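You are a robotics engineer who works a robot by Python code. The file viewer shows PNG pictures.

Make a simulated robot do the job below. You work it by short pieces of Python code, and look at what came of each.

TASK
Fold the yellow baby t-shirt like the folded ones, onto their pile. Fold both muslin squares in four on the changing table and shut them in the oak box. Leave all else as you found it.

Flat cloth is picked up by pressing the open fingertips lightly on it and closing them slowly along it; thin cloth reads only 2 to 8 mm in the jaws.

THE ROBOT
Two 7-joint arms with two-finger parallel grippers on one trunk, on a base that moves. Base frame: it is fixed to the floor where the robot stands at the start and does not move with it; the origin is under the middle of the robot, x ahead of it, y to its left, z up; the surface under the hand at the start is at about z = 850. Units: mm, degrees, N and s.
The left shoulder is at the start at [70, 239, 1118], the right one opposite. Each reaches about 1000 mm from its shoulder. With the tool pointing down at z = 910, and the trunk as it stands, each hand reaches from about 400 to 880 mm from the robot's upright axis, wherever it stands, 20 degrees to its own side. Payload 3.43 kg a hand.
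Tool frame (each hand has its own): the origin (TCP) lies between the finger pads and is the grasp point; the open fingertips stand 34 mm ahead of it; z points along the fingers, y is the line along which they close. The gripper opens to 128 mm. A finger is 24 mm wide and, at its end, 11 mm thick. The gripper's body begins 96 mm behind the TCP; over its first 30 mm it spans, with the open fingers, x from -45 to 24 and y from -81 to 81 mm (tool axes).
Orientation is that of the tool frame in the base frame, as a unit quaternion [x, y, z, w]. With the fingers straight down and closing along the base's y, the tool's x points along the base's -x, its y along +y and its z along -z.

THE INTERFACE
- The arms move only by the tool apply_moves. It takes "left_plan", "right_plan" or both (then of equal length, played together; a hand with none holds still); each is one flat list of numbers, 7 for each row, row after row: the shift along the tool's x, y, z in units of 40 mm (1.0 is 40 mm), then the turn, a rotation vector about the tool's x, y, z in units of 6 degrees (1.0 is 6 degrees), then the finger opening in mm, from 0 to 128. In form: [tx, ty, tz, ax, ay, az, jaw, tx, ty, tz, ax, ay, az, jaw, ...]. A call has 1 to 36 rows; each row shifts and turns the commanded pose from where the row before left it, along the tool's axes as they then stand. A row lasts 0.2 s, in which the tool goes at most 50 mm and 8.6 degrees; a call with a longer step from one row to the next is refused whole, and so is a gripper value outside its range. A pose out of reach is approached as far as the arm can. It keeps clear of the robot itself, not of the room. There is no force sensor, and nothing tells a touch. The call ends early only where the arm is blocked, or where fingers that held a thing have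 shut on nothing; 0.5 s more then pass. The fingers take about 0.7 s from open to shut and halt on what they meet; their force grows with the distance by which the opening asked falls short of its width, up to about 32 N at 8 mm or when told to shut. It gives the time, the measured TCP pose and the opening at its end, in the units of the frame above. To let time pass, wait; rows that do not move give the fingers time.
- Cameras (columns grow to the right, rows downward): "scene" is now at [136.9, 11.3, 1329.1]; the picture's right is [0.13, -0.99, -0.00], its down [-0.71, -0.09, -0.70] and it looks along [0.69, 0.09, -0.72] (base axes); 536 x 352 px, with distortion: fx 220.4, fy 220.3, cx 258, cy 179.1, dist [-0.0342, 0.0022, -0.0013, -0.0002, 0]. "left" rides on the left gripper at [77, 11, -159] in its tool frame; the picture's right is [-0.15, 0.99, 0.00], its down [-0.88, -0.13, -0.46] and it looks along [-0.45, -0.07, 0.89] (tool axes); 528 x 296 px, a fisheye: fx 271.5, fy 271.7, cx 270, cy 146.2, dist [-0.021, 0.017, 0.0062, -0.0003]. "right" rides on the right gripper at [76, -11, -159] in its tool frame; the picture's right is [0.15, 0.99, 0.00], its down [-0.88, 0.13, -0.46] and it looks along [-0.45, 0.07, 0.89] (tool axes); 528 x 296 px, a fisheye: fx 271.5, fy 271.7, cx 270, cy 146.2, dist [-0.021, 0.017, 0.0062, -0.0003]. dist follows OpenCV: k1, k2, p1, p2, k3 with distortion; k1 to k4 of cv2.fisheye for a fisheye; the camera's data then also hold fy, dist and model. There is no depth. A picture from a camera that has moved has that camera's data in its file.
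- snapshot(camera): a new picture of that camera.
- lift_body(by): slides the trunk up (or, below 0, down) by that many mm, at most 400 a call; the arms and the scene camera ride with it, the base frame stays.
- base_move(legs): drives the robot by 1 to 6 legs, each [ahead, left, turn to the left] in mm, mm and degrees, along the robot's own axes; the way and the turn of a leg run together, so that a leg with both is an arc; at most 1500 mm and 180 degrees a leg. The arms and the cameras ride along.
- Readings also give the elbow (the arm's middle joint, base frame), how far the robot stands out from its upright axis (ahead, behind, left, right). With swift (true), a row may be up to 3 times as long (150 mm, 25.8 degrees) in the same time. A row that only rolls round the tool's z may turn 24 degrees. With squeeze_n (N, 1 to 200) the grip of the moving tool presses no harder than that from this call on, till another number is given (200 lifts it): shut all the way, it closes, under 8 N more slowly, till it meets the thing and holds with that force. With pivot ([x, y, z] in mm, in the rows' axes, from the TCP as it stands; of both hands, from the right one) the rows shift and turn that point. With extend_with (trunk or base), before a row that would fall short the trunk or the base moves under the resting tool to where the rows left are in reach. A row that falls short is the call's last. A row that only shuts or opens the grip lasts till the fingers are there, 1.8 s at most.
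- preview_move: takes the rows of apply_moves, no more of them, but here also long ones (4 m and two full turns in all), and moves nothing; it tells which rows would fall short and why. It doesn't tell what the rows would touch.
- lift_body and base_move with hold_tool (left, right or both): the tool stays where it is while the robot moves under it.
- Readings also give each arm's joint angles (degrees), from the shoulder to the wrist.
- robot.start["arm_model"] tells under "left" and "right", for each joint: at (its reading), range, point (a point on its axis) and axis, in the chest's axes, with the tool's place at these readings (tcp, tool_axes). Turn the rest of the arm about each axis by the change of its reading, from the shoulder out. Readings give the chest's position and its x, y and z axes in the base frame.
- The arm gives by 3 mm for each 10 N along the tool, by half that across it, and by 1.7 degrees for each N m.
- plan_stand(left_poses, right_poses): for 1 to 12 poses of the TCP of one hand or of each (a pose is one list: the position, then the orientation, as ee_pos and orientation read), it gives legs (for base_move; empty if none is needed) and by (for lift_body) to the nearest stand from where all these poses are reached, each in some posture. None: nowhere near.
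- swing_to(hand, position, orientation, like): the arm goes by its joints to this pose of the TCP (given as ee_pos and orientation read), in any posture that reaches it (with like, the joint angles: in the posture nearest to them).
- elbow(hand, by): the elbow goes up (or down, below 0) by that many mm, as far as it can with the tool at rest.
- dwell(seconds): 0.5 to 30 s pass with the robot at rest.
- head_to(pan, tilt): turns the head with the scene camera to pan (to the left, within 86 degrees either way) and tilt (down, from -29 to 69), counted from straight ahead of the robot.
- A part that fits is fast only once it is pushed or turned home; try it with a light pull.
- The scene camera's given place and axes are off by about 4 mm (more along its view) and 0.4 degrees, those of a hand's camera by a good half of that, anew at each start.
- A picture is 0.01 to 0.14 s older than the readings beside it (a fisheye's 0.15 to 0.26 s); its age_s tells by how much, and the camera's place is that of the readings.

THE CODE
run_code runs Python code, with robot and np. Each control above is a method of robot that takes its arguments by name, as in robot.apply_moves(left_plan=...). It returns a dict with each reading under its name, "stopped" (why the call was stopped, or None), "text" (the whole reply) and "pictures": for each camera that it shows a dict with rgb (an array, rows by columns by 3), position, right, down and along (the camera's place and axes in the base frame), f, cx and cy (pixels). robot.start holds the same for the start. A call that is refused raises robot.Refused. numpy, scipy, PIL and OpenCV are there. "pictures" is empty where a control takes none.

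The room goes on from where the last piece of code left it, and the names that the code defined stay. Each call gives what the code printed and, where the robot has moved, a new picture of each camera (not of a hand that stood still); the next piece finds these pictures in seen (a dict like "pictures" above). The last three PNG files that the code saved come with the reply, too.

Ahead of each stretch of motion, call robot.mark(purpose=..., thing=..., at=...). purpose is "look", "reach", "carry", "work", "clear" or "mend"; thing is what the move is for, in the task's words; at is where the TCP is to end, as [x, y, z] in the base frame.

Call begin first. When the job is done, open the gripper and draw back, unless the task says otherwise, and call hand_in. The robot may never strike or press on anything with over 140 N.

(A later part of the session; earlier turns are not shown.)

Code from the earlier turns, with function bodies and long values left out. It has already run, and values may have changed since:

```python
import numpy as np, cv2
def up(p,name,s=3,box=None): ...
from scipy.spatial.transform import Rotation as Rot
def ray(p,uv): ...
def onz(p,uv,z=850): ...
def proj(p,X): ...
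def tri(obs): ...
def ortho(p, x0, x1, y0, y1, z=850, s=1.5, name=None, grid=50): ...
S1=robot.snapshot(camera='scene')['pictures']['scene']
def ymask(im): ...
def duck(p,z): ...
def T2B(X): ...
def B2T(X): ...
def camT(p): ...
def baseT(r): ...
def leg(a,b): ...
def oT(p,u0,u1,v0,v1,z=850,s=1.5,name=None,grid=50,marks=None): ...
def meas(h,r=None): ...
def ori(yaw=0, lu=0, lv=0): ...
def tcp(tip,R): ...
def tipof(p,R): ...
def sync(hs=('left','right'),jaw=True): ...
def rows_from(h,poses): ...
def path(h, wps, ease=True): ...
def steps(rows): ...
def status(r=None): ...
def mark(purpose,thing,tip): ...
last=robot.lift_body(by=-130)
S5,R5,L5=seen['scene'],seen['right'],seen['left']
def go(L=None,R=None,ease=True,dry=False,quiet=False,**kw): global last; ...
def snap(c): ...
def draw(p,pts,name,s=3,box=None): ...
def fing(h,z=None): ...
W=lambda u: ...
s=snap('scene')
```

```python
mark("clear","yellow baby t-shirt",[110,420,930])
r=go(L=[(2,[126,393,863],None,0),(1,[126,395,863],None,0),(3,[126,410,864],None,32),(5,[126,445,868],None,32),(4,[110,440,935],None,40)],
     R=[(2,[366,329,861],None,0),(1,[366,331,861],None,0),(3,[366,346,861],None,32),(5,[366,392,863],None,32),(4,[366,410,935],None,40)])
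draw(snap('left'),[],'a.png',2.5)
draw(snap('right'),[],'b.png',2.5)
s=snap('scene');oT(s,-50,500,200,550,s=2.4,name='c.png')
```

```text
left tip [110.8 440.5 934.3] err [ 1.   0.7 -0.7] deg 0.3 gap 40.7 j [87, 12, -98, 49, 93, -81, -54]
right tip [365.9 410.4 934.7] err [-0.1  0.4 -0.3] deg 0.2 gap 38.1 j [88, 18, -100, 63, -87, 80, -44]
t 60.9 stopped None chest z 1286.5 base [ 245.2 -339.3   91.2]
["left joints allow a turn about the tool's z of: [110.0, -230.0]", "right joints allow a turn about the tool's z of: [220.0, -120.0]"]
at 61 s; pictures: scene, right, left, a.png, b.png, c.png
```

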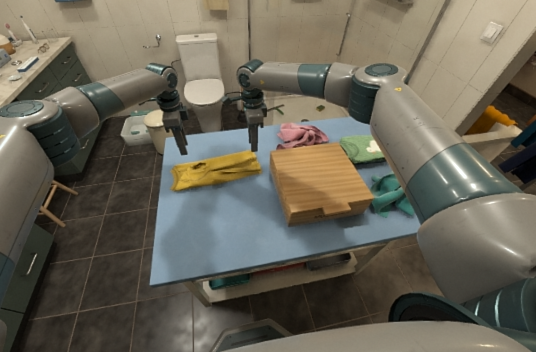

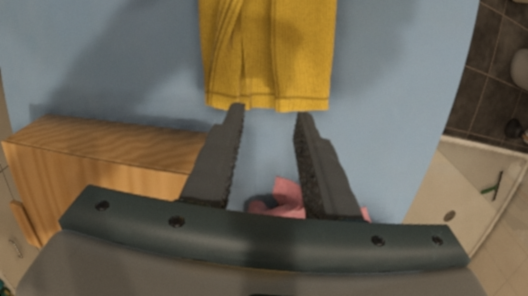

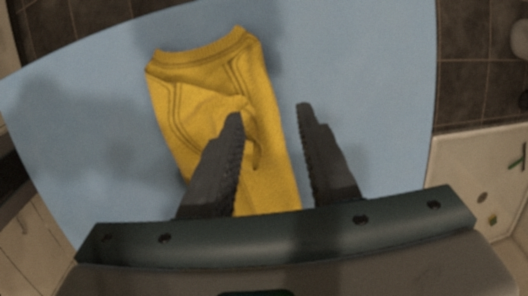

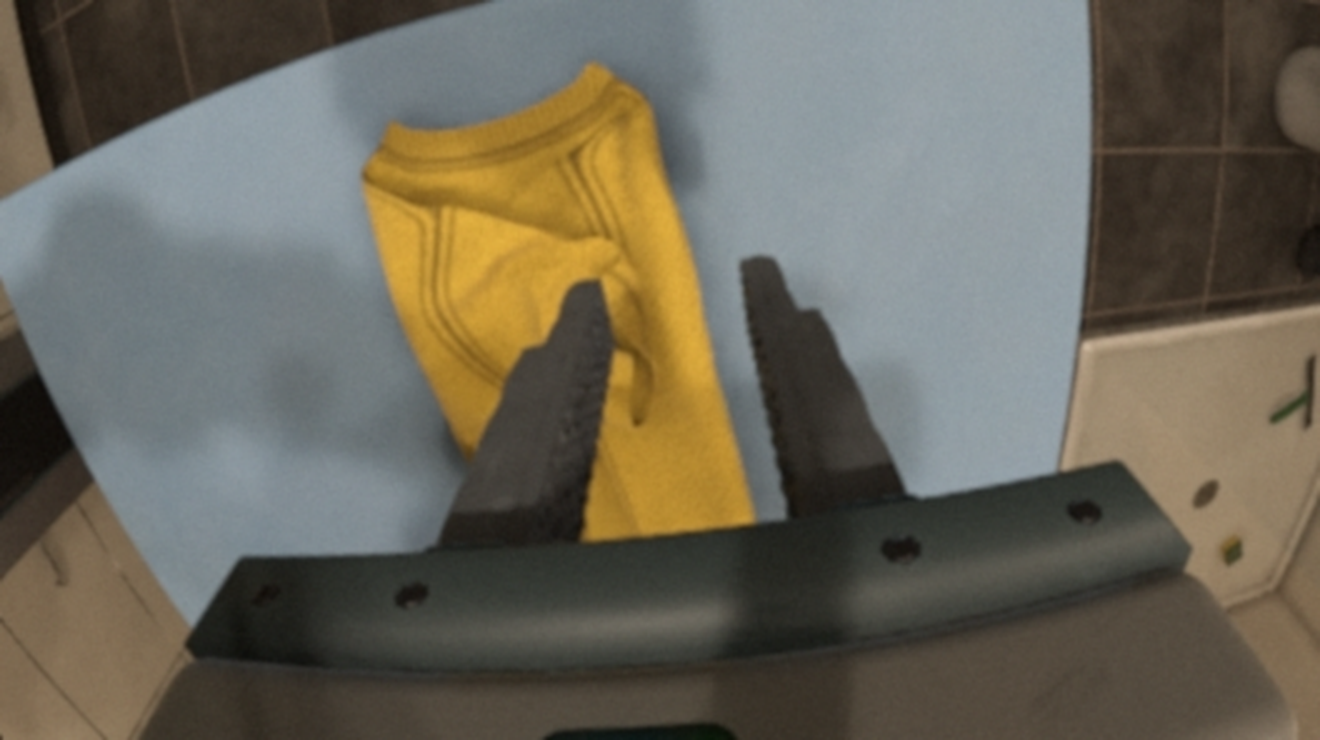

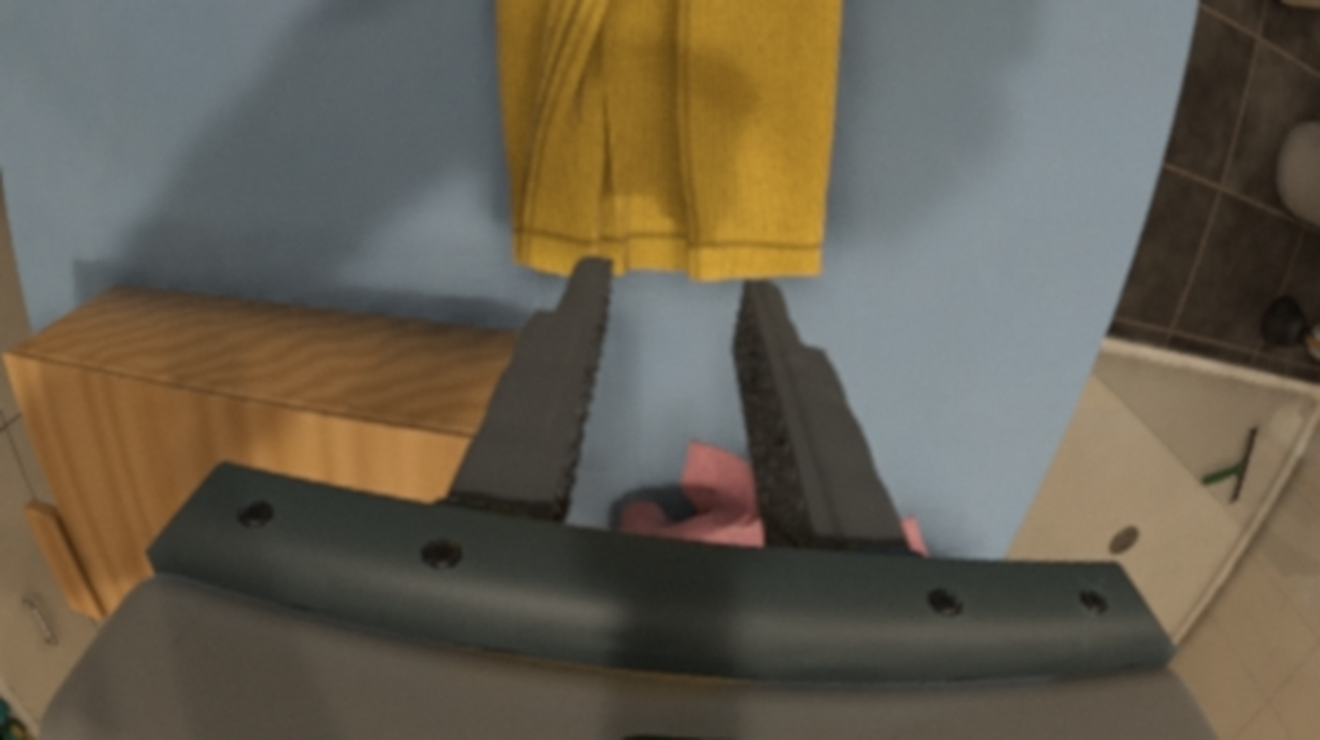

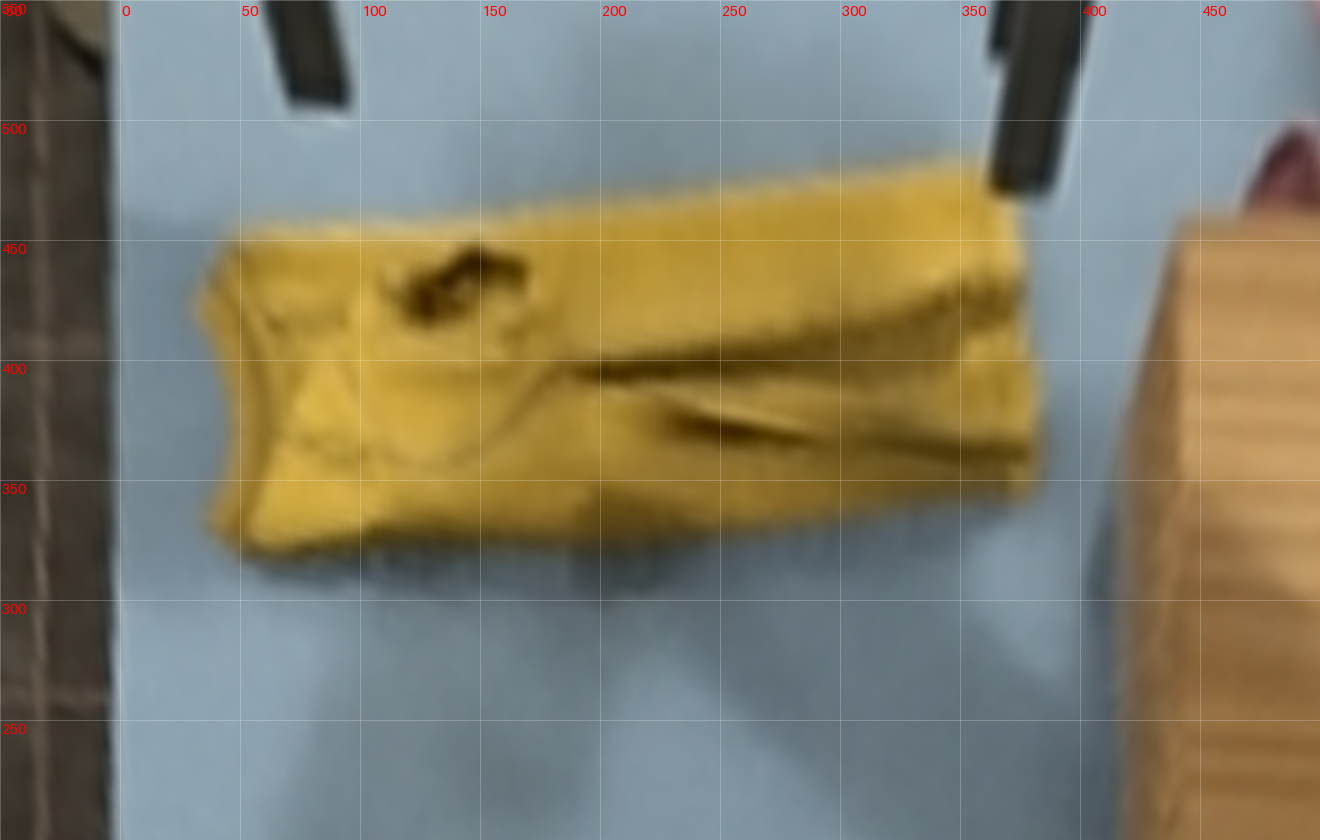

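```python
oT(seen['right'],200,420,280,520,z=857,s=5,name='a.png',grid=25)
oT(seen['left'],0,240,280,520,z=857,s=5,name='b.png',grid=25)
up(seen['scene'],'c.png',12,(160,135,275,200))
```

```text
at 61 s; pictures: a.png, b.png, c.png
```

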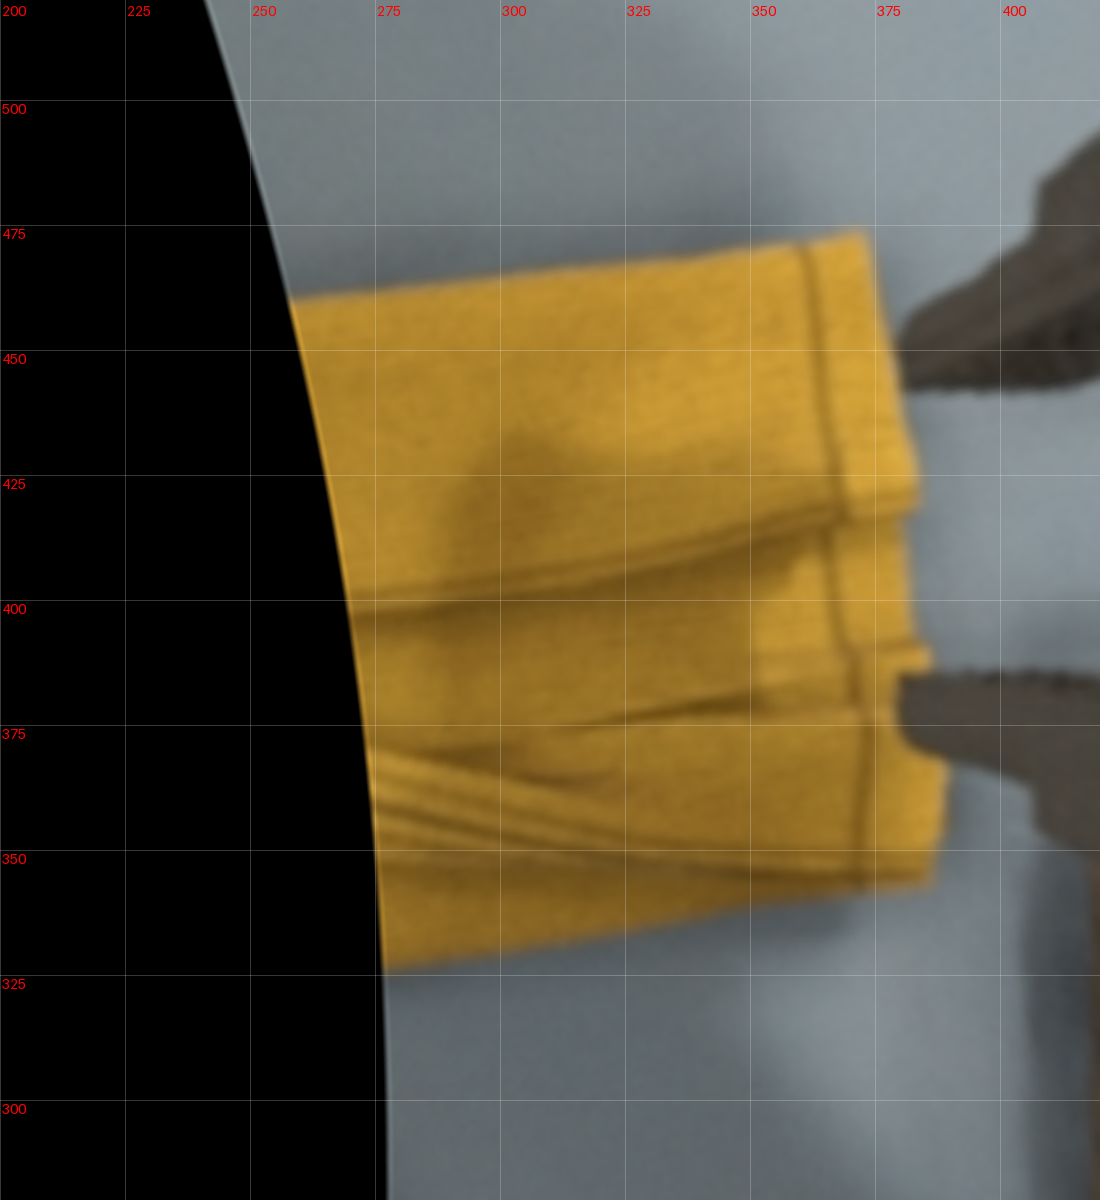

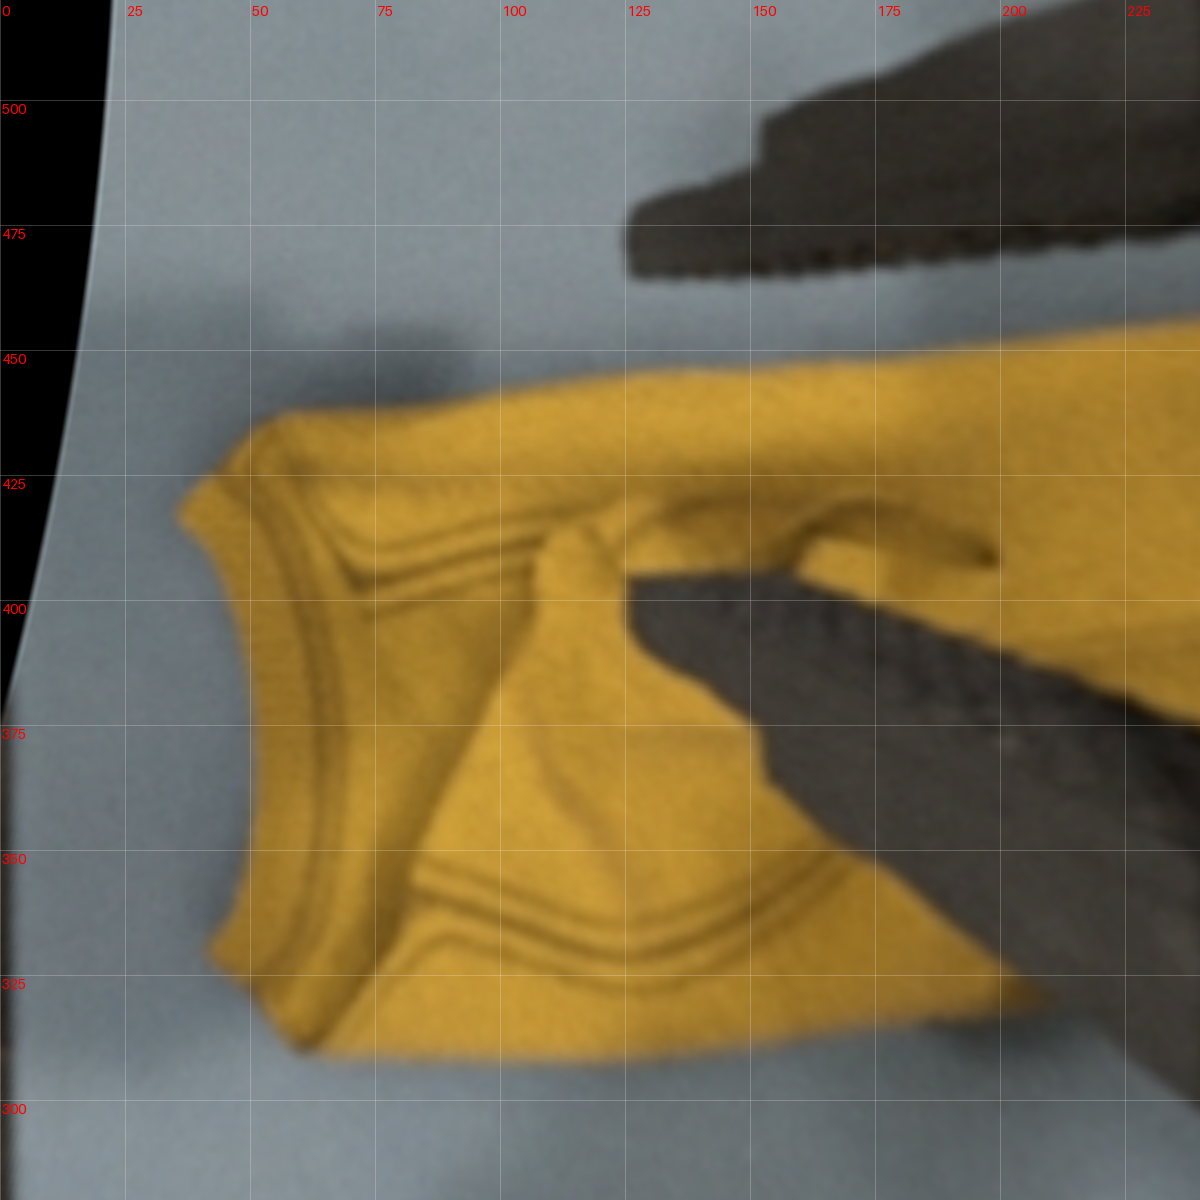

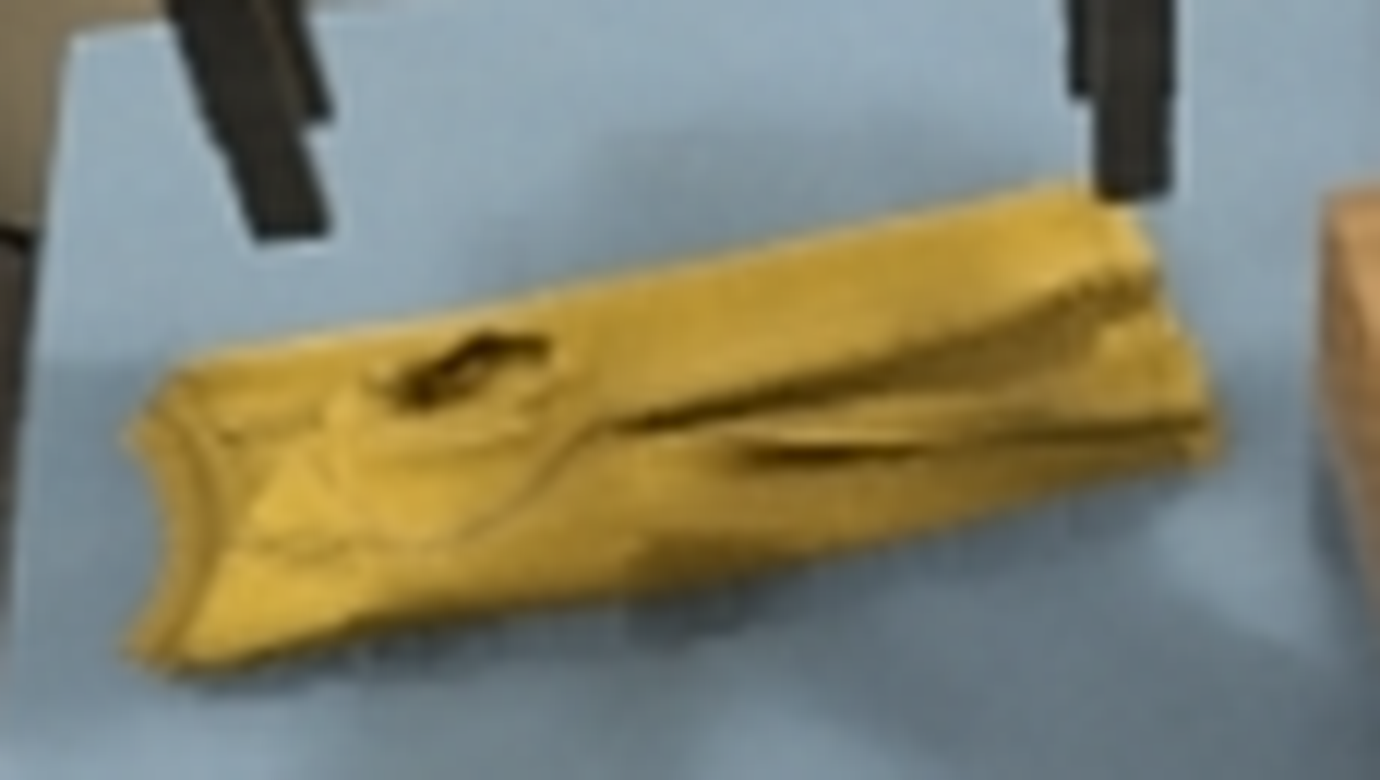

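```python
def triT(obs):
    # obs: (picture,(u,v,z of the ortho plane))
    o=[(camT(p),proj(camT(p),X)[0]) for p,X in obs]; X,e=tri(o); return X.round(1),e
print('cuff corner',triT([(seen['left'],(199,407,857)),(seen['scene'],(169,441,850))]))
oT(S5,700,1000,250,550,z=875,s=3,name='a.png',grid=25)
oT(R5,700,1000,250,550,z=875,s=3,name='b.png',grid=25)
oT(S1,700,1000,250,550,z=875,s=3,name='c.png',grid=25)
```

```text
cuff corner (array([177.4, 409.7, 885. ]), [array([-2.6, -3.6]), array([ 0.9, -0.9])])
at 61 s; pictures: a.png, b.png, c.png
```

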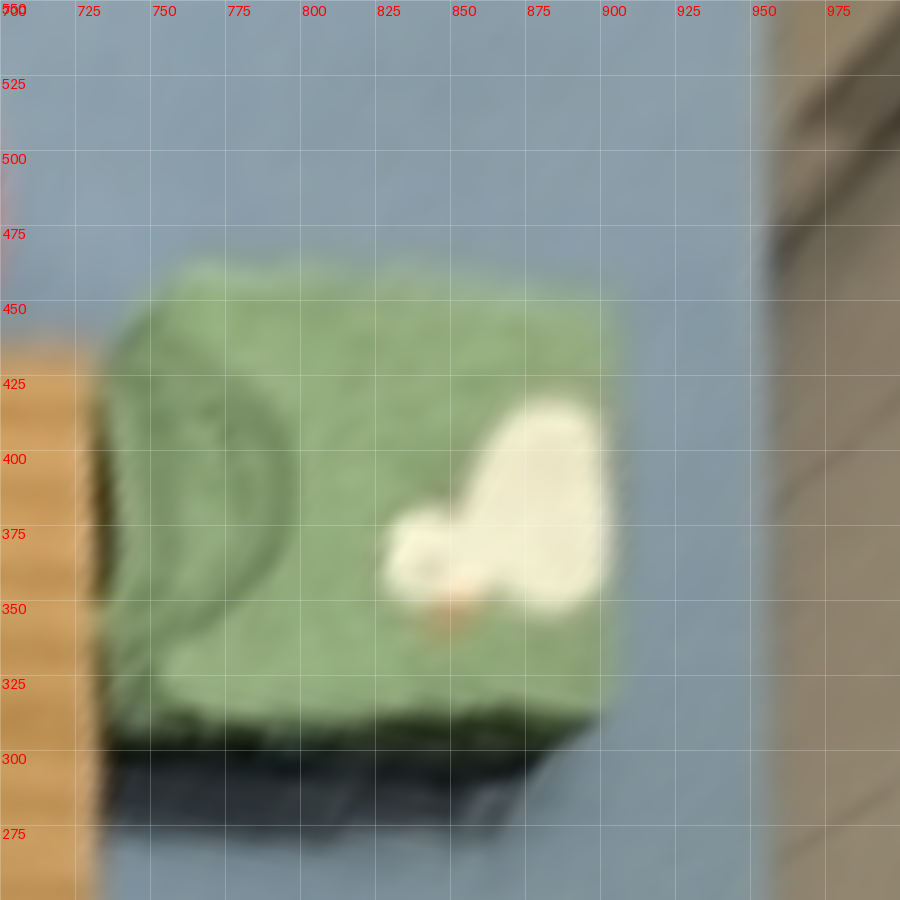

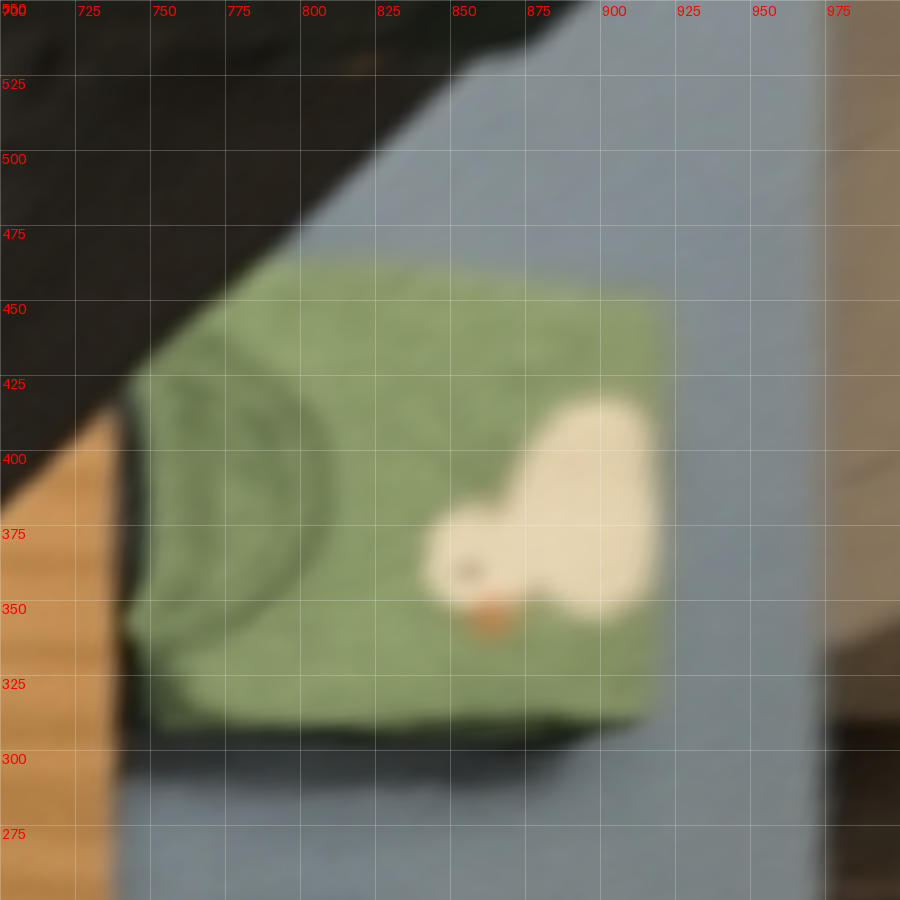

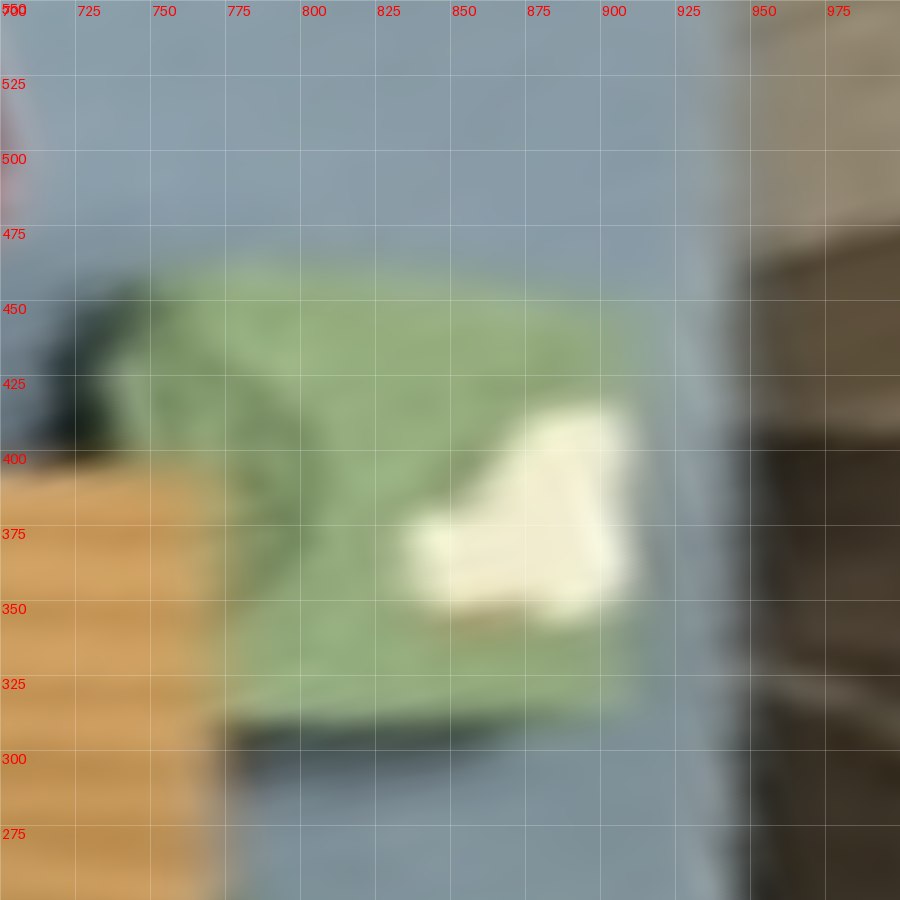

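```python
mark("work","yellow baby t-shirt",[146,430,857])
Ry=ori(-180)
r=go(L=[(11,[146,382,900],Ry,30),(2,[146,386,877],None,None),(3,[146,406,872],None,None),(3,[146,426,862],None,None),(2,[146,429,857],None,None),(1,None,None,None),(4,[135,425,935],None,None)],
     R=[(11,[366,402,925],ori(-172),34)])
draw(snap('left'),[],'a.png',2.5)
oT(snap('right'),200,440,280,520,z=857,s=4,name='b.png',grid=25)
s=snap('scene');up(s,'c.png',12,(160,135,275,200))
```

```text
left tip [136.1 425.4 934.2] err [ 1.1  0.4 -0.8] deg 0.2 gap 30.3 j [86, 12, -97, 54, 91, -82, -139]
right tip [365.7 402.5 924.4] err [-0.2  0.5 -0.6] deg 0.2 gap 35.1 j [88, 19, -102, 65, -86, 77, 39]
t 66.7 stopped None chest z 1288.5 base [ 245.2 -339.3   91.2]
["left joints allow a turn about the tool's z of: [30.0, -310.0]", "right joints allow a turn about the tool's z of: [130.0, -210.0]"]
at 67 s; pictures: scene, right, left, a.png, b.png, c.png
```

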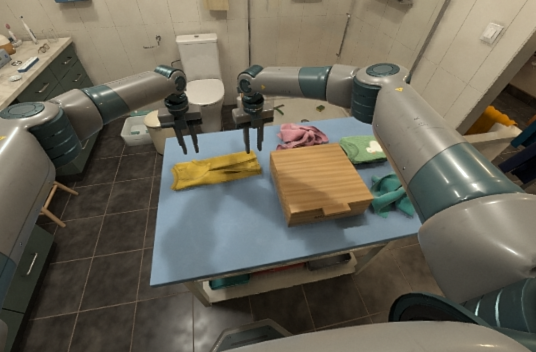

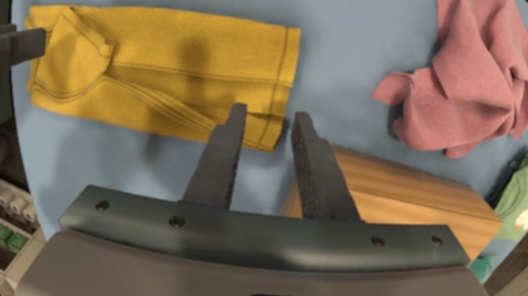

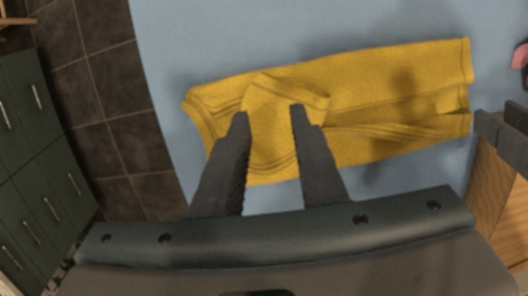

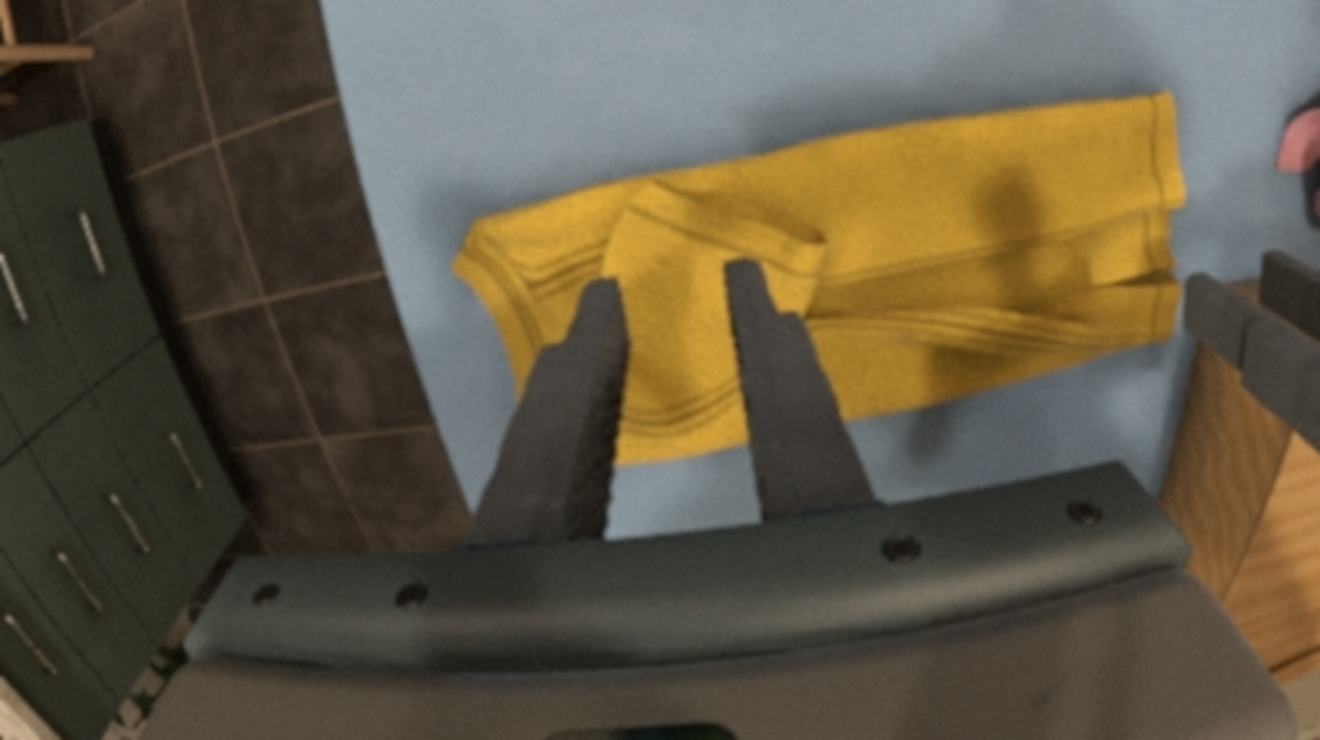

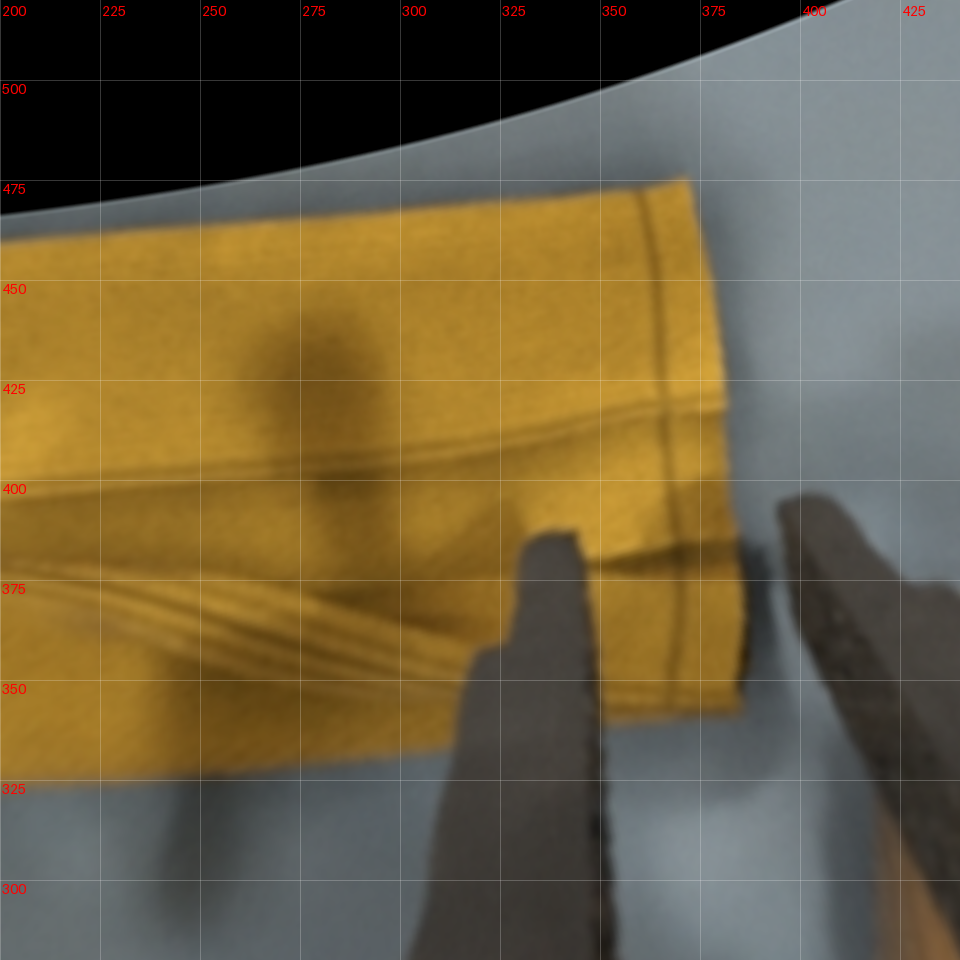

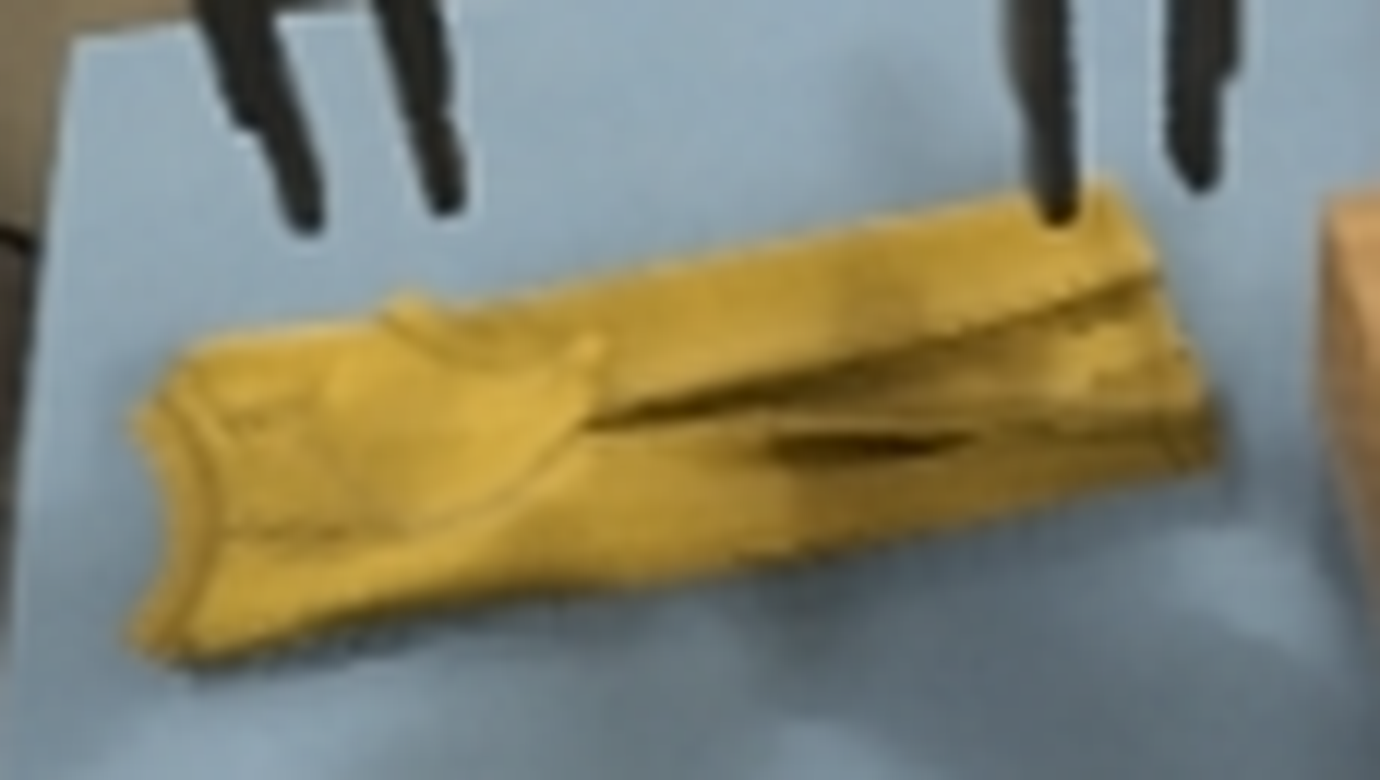

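```python
mark("reach","yellow baby t-shirt",[360,402,853])
b=baseT(last)
last=robot.base_move(legs=[leg(b,[130,-320,90])],hold_tool='right'); sync(); status()
Rh=ori(-172.5)
r=go(R=[(4,[360,402,864],Rh,32)])
draw(snap('right'),fing('right',852),'a.png',4,(140,20,420,200))
s=snap('scene');oT(s,-50,500,200,550,s=2.4,name='c.png')
```

```text
left tip [ 35.5 446.6 934.2] err [0. 0. 0.] deg 0.0 gap 30.3 j [86, 12, -97, 54, 91, -82, -139]
right tip [364.6 402.8 924.3] err [0. 0. 0.] deg 0.0 gap 35.1 j [89, 31, -102, 73, -87, 77, 34]
t 69.8 stopped None chest z 1288.5 base [ 130.8 -323.9   90. ]
left tip [ 35.1 446.5 934.3] err [-0.4 -0.1  0.1] deg 0.0 gap 30.3 j [86, 12, -97, 54, 91, -82, -139]
right tip [360.3 401.4 863.6] err [ 0.3 -0.5 -0.4] deg 0.2 gap 32.2 j [84, 29, -103, 70, -90, 73, 34]
t 71.4 stopped None chest z 1288.5 base [ 130.8 -324.    90. ]
["right joints allow a turn about the tool's z of: [140.0, -200.0]"]
at 71 s; pictures: scene, right, left, a.png, c.png
```

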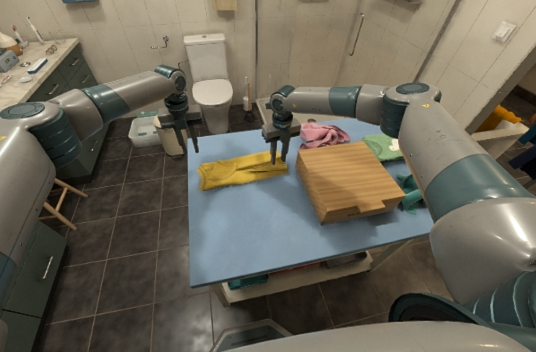

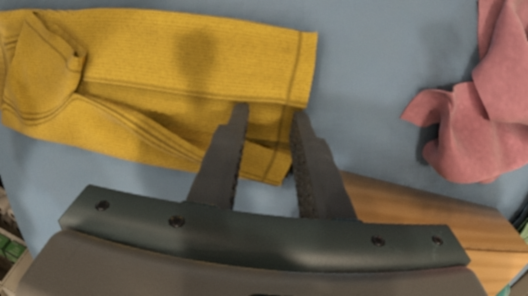

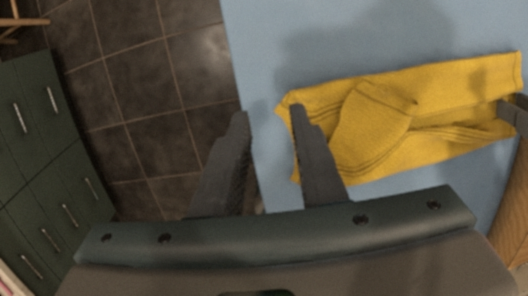

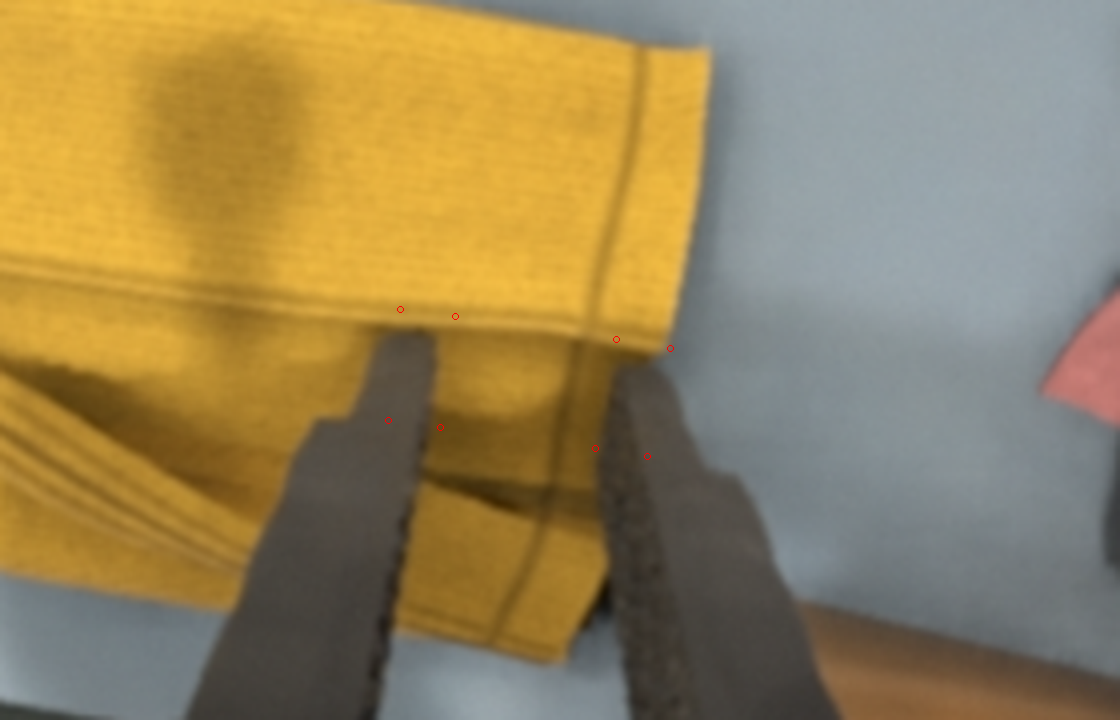

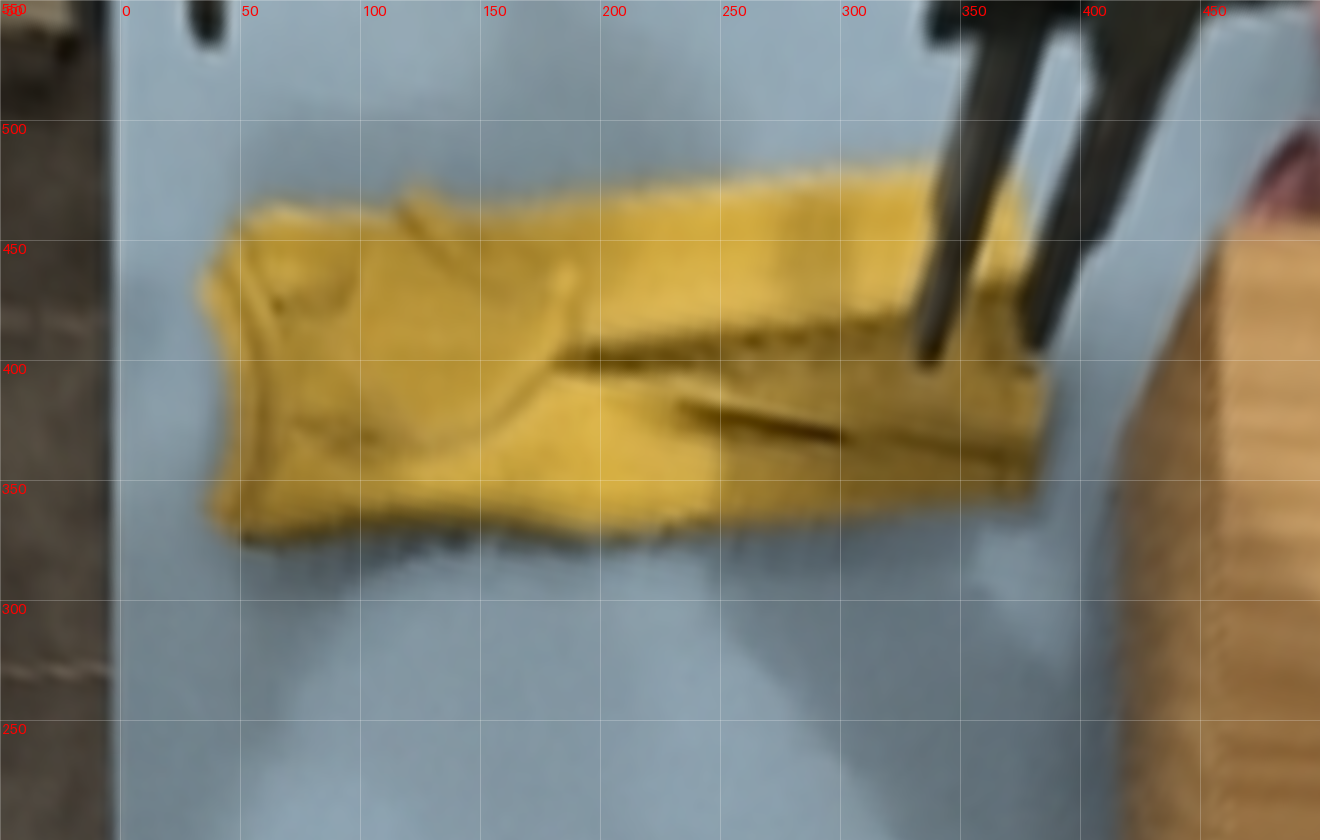

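```python
r=go(R=[(2,[358.5,400,851],None,None),(1,None,None,None)],quiet=True)
r=go(R=[(1,[356.8,399.8,851],None,32),(7,[344.5,398.2,851],None,4),(1,None,None,0),(1,None,None,0)],ease=False)
draw(snap('right'),[],'a.png',4,(100,0,420,220))
Rg=ori(-177,-65)
FL=[(14,[-110,376,885],Rg,70),(6,None,None,None)]
FR=[(4,[325,396,905],ori(-173,5),None),(5,[215,386,965],ori(-174,0),None),(6,[105,376,925],ori(-176,-8),None),(5,[68,372,868],ori(-176.5,-12),None)]
go(L=FL,R=FR,dry=True)
```

```text
["right joints allow a turn about the tool's z of: [140.0, -200.0]"]
left tip [ 35.  446.4 934.4] err [-0.5 -0.2  0.2] deg 0.0 gap 30.3 j [86, 12, -97, 54, 91, -82, -139]
right tip [344.3 398.5 853.3] err [-0.4  0.2  2.3] deg 0.4 gap 4.1 j [83, 27, -104, 70, -91, 72, 36]
t 74.8 stopped None chest z 1288.5 base [ 130.8 -324.    90. ]
["right joints allow a turn about the tool's z of: [130.0, -200.0]"]
[(np.float64(20.5), np.float64(4.6), 20), (np.float64(30.4), np.float64(1.4), 20)] 1.0
left hand would fall short: row 12, 13, 14 (row 12: joint 7 at its end (1 is at the shoulder); short by 8.0 mm and 3.0 degrees; another posture of the arm reaches the last pose; with extend_with the robot looks for a place from which the rows are in reach)
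at 75 s; pictures: scene, right, a.png
```

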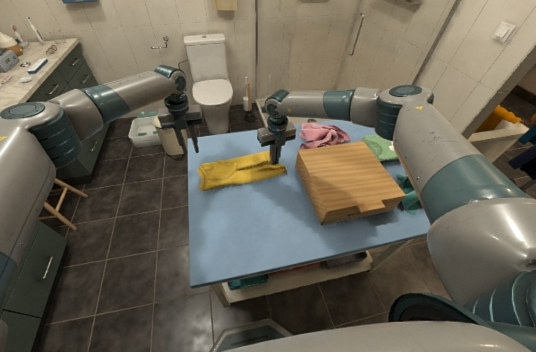

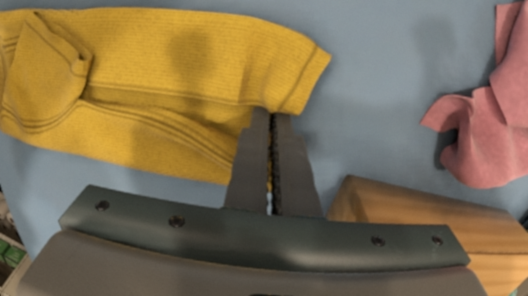

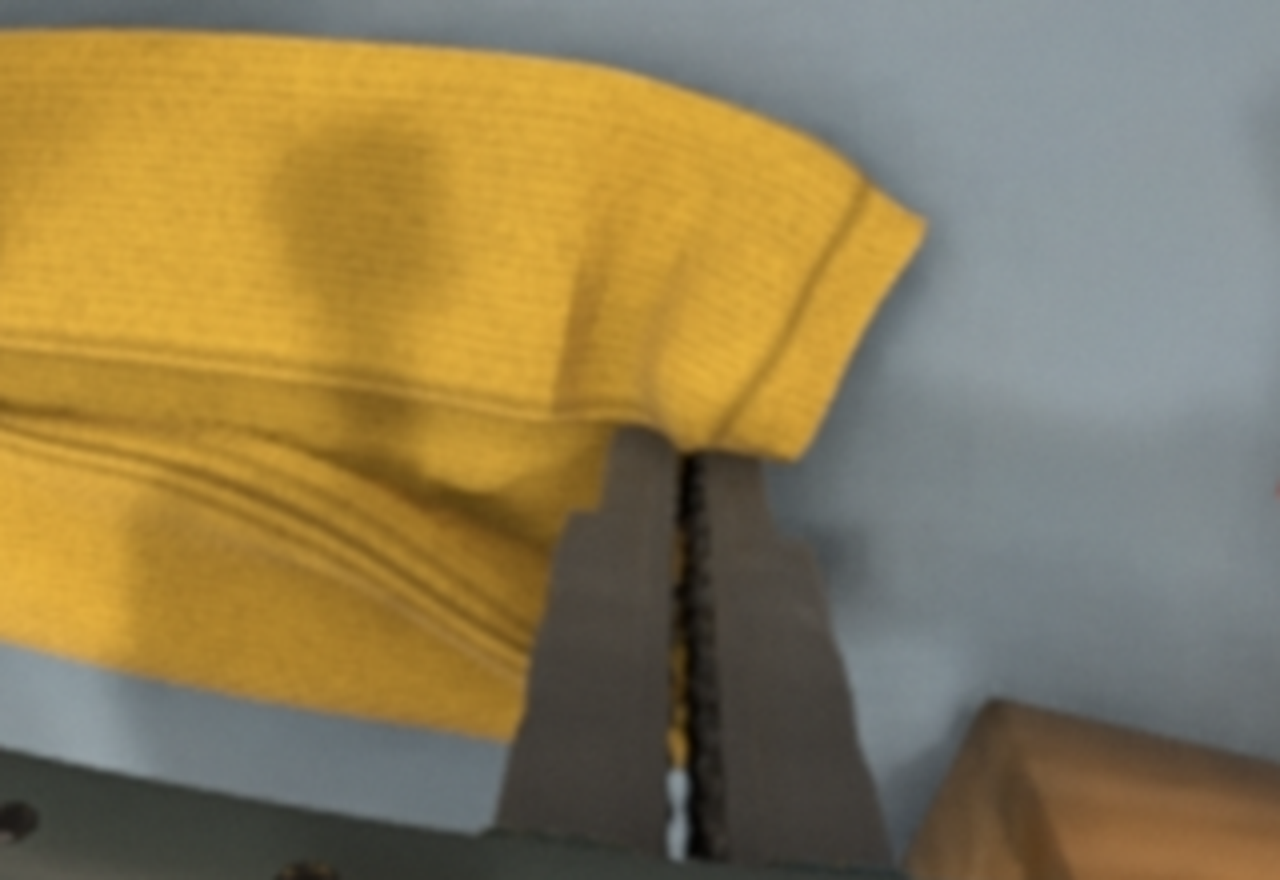

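```python
AM=robot.start['arm_model']
def fk(h,q):
    m=AM[h]; Rm=np.eye(3); t=np.zeros(3); pts=[]
    for i in range(7):
        a=np.array(m['axis'][i]); a=a/np.linalg.norm(a); p=np.array(m['point'][i])
        pts.append(Rm@p+t)
        Ri=Rot.from_rotvec(a*np.radians(q[i]-m['at'][i])).as_matrix()
        t=Rm@(p-Ri@p)+t; Rm=Rm@Ri
    return Rm@np.array(m['tcp'])+t, Rm@np.array(m['tool_axes']).T, pts
def chestT(b=None,z=None):
    b=baseT(last) if b is None else b; z=z or last['chest position'][2]
    Rc=Rot.from_euler('z',b[2],degrees=True).as_matrix()
    return np.array([b[0],b[1],z])+Rc@np.array([4,0,0]),Rc
from scipy.optimize import least_squares
def ik(h,tip,R,q0=None,b=None,z=None,j3=None):
    c,Rc=chestT(b,z); p=Rc.T@(tcp(tip,R)-c); Rm=Rc.T@R.as_matrix()
    q0=np.array(last[h+'_joint angles'] if q0 is None else q0,float); j3=q0[2] if j3 is None else j3
    lo,hi=np.array(AM[h]['range']).T; lo=lo.copy(); hi=hi.copy(); lo[6]=-400; hi[6]=400
    def f(q):
        P_,R_,_=fk(h,q); return np.r_[P_-p,200*Rot.from_matrix(R_@Rm.T).as_rotvec(),0.05*(q[2]-j3)]
    s=least_squares(f,np.clip(q0,lo+.1,hi-.1),bounds=(lo,hi))
    el=Rc@fk(h,s.x)[2][3]+c
    return s.x.round(0).astype(int).tolist(),round(float(np.linalg.norm(s.fun[:6])),1),el.round(0).tolist()
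for lean in(-50,-58,-65):
    for u in(-3,-70,-110):
        print(lean,u,ik('left',[u,376,860],ori(-177,lean)))
for bu in (800,900,1000): print('place',bu,ik('left',[765,385,890],ori(0,-30),b=[bu,-324,90]),ik('left',[765,385,890],ori(-180,-30),b=[bu,-324,90]))
```

```text
-50 -3 ([71, 36, -97, 63, 140, -54, -177], 0.0, [-332.0, 90.0, 1167.0])
-50 -70 ([71, 39, -97, 58, 143, -60, -184], 0.0, [-354.0, 77.0, 1171.0])
-50 -110 ([70, 41, -97, 54, 145, -64, -188], 0.0, [-363.0, 71.0, 1172.0])
-58 -3 ([68, 35, -97, 57, 152, -57, -188], 0.0, [-328.0, 87.0, 1150.0])
-58 -70 ([68, 38, -97, 51, 154, -64, -193], 0.0, [-345.0, 76.0, 1153.0])
-58 -110 ([68, 39, -97, 46, 155, -70, -196], 0.0, [-350.0, 73.0, 1153.0])
-65 -3 ([66, 34, -97, 51, 161, -62, -197], 0.0, [-318.0, 86.0, 1134.0])
-65 -70 ([66, 35, -97, 44, 162, -71, -200], 0.0, [-330.0, 79.0, 1135.0])
-65 -110 ([65, 35, -97, 37, 163, -77, -203], 0.0, [-329.0, 78.0, 1133.0])
place 800 ([79, 25, -97, 71, 108, -56, -323], 0.0, [413.0, 140.0, 1208.0]) ([79, 25, -97, 71, 108, -56, -143], 0.0, [413.0, 140.0, 1208.0])
place 900 ([79, 34, -97, 71, 112, -58, -332], 0.0, [451.0, 112.0, 1214.0]) ([79, 34, -97, 71, 112, -58, -152], 0.0, [451.0, 112.0, 1214.0])
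place 1000 ([79, 41, -97, 68, 117, -62, -343], 0.0, [507.0, 84.0, 1219.0]) ([79, 41, -97, 68, 117, -62, -163], 0.0, [507.0, 84.0, 1219.0])
at 75 s; pictures: none, as the robot has not moved
```

```python
mark("work","yellow baby t-shirt",[68,372,868])
Rg=ori(3,-60)
FL=[(12,[-70,410,950],ori(-88,-25),70),(12,[-115,376,890],Rg,70)]
FR=[(5,[325,396,905],ori(-173,5),None),(6,[215,386,962],ori(-174,0),None),(7,[108,376,925],ori(-176,-6),None),(6,[68,372,870],ori(-176.5,-10),None)]
pv=go(L=FL,R=FR,dry=True)
if 'every row' in pv['text']:
    r=go(L=FL,R=FR)
    draw(snap('left'),[],'a.png',2.5); draw(snap('right'),[],'b.png',2.5)
    s=snap('scene');oT(s,-100,400,200,550,s=2.4,name='c.png')
```

```text
[(np.float64(14.0), np.float64(8.0), 24), (np.float64(25.2), np.float64(1.0), 24)] 1.0
every row is in reach
left tip [-117.   375.7  889.8] err [-2.1 -0.2 -0.3] deg 0.3 gap 70.7 j [64, 42, -80, 52, 143, -73, -9]
right tip [ 66.  371.5 869.5] err [-2.  -0.6 -0.5] deg 0.3 gap 3.7 j [83, -9, -107, 48, -90, 82, 54]
t 81.3 stopped None chest z 1288.3 base [ 130.8 -324.    90. ]
["left joints allow a turn about the tool's z of: [170.0, -190.0]", "right joints allow a turn about the tool's z of: [120.0, -220.0]"]
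at 83 s; pictures: scene, right, left, a.png, b.png, c.png
```

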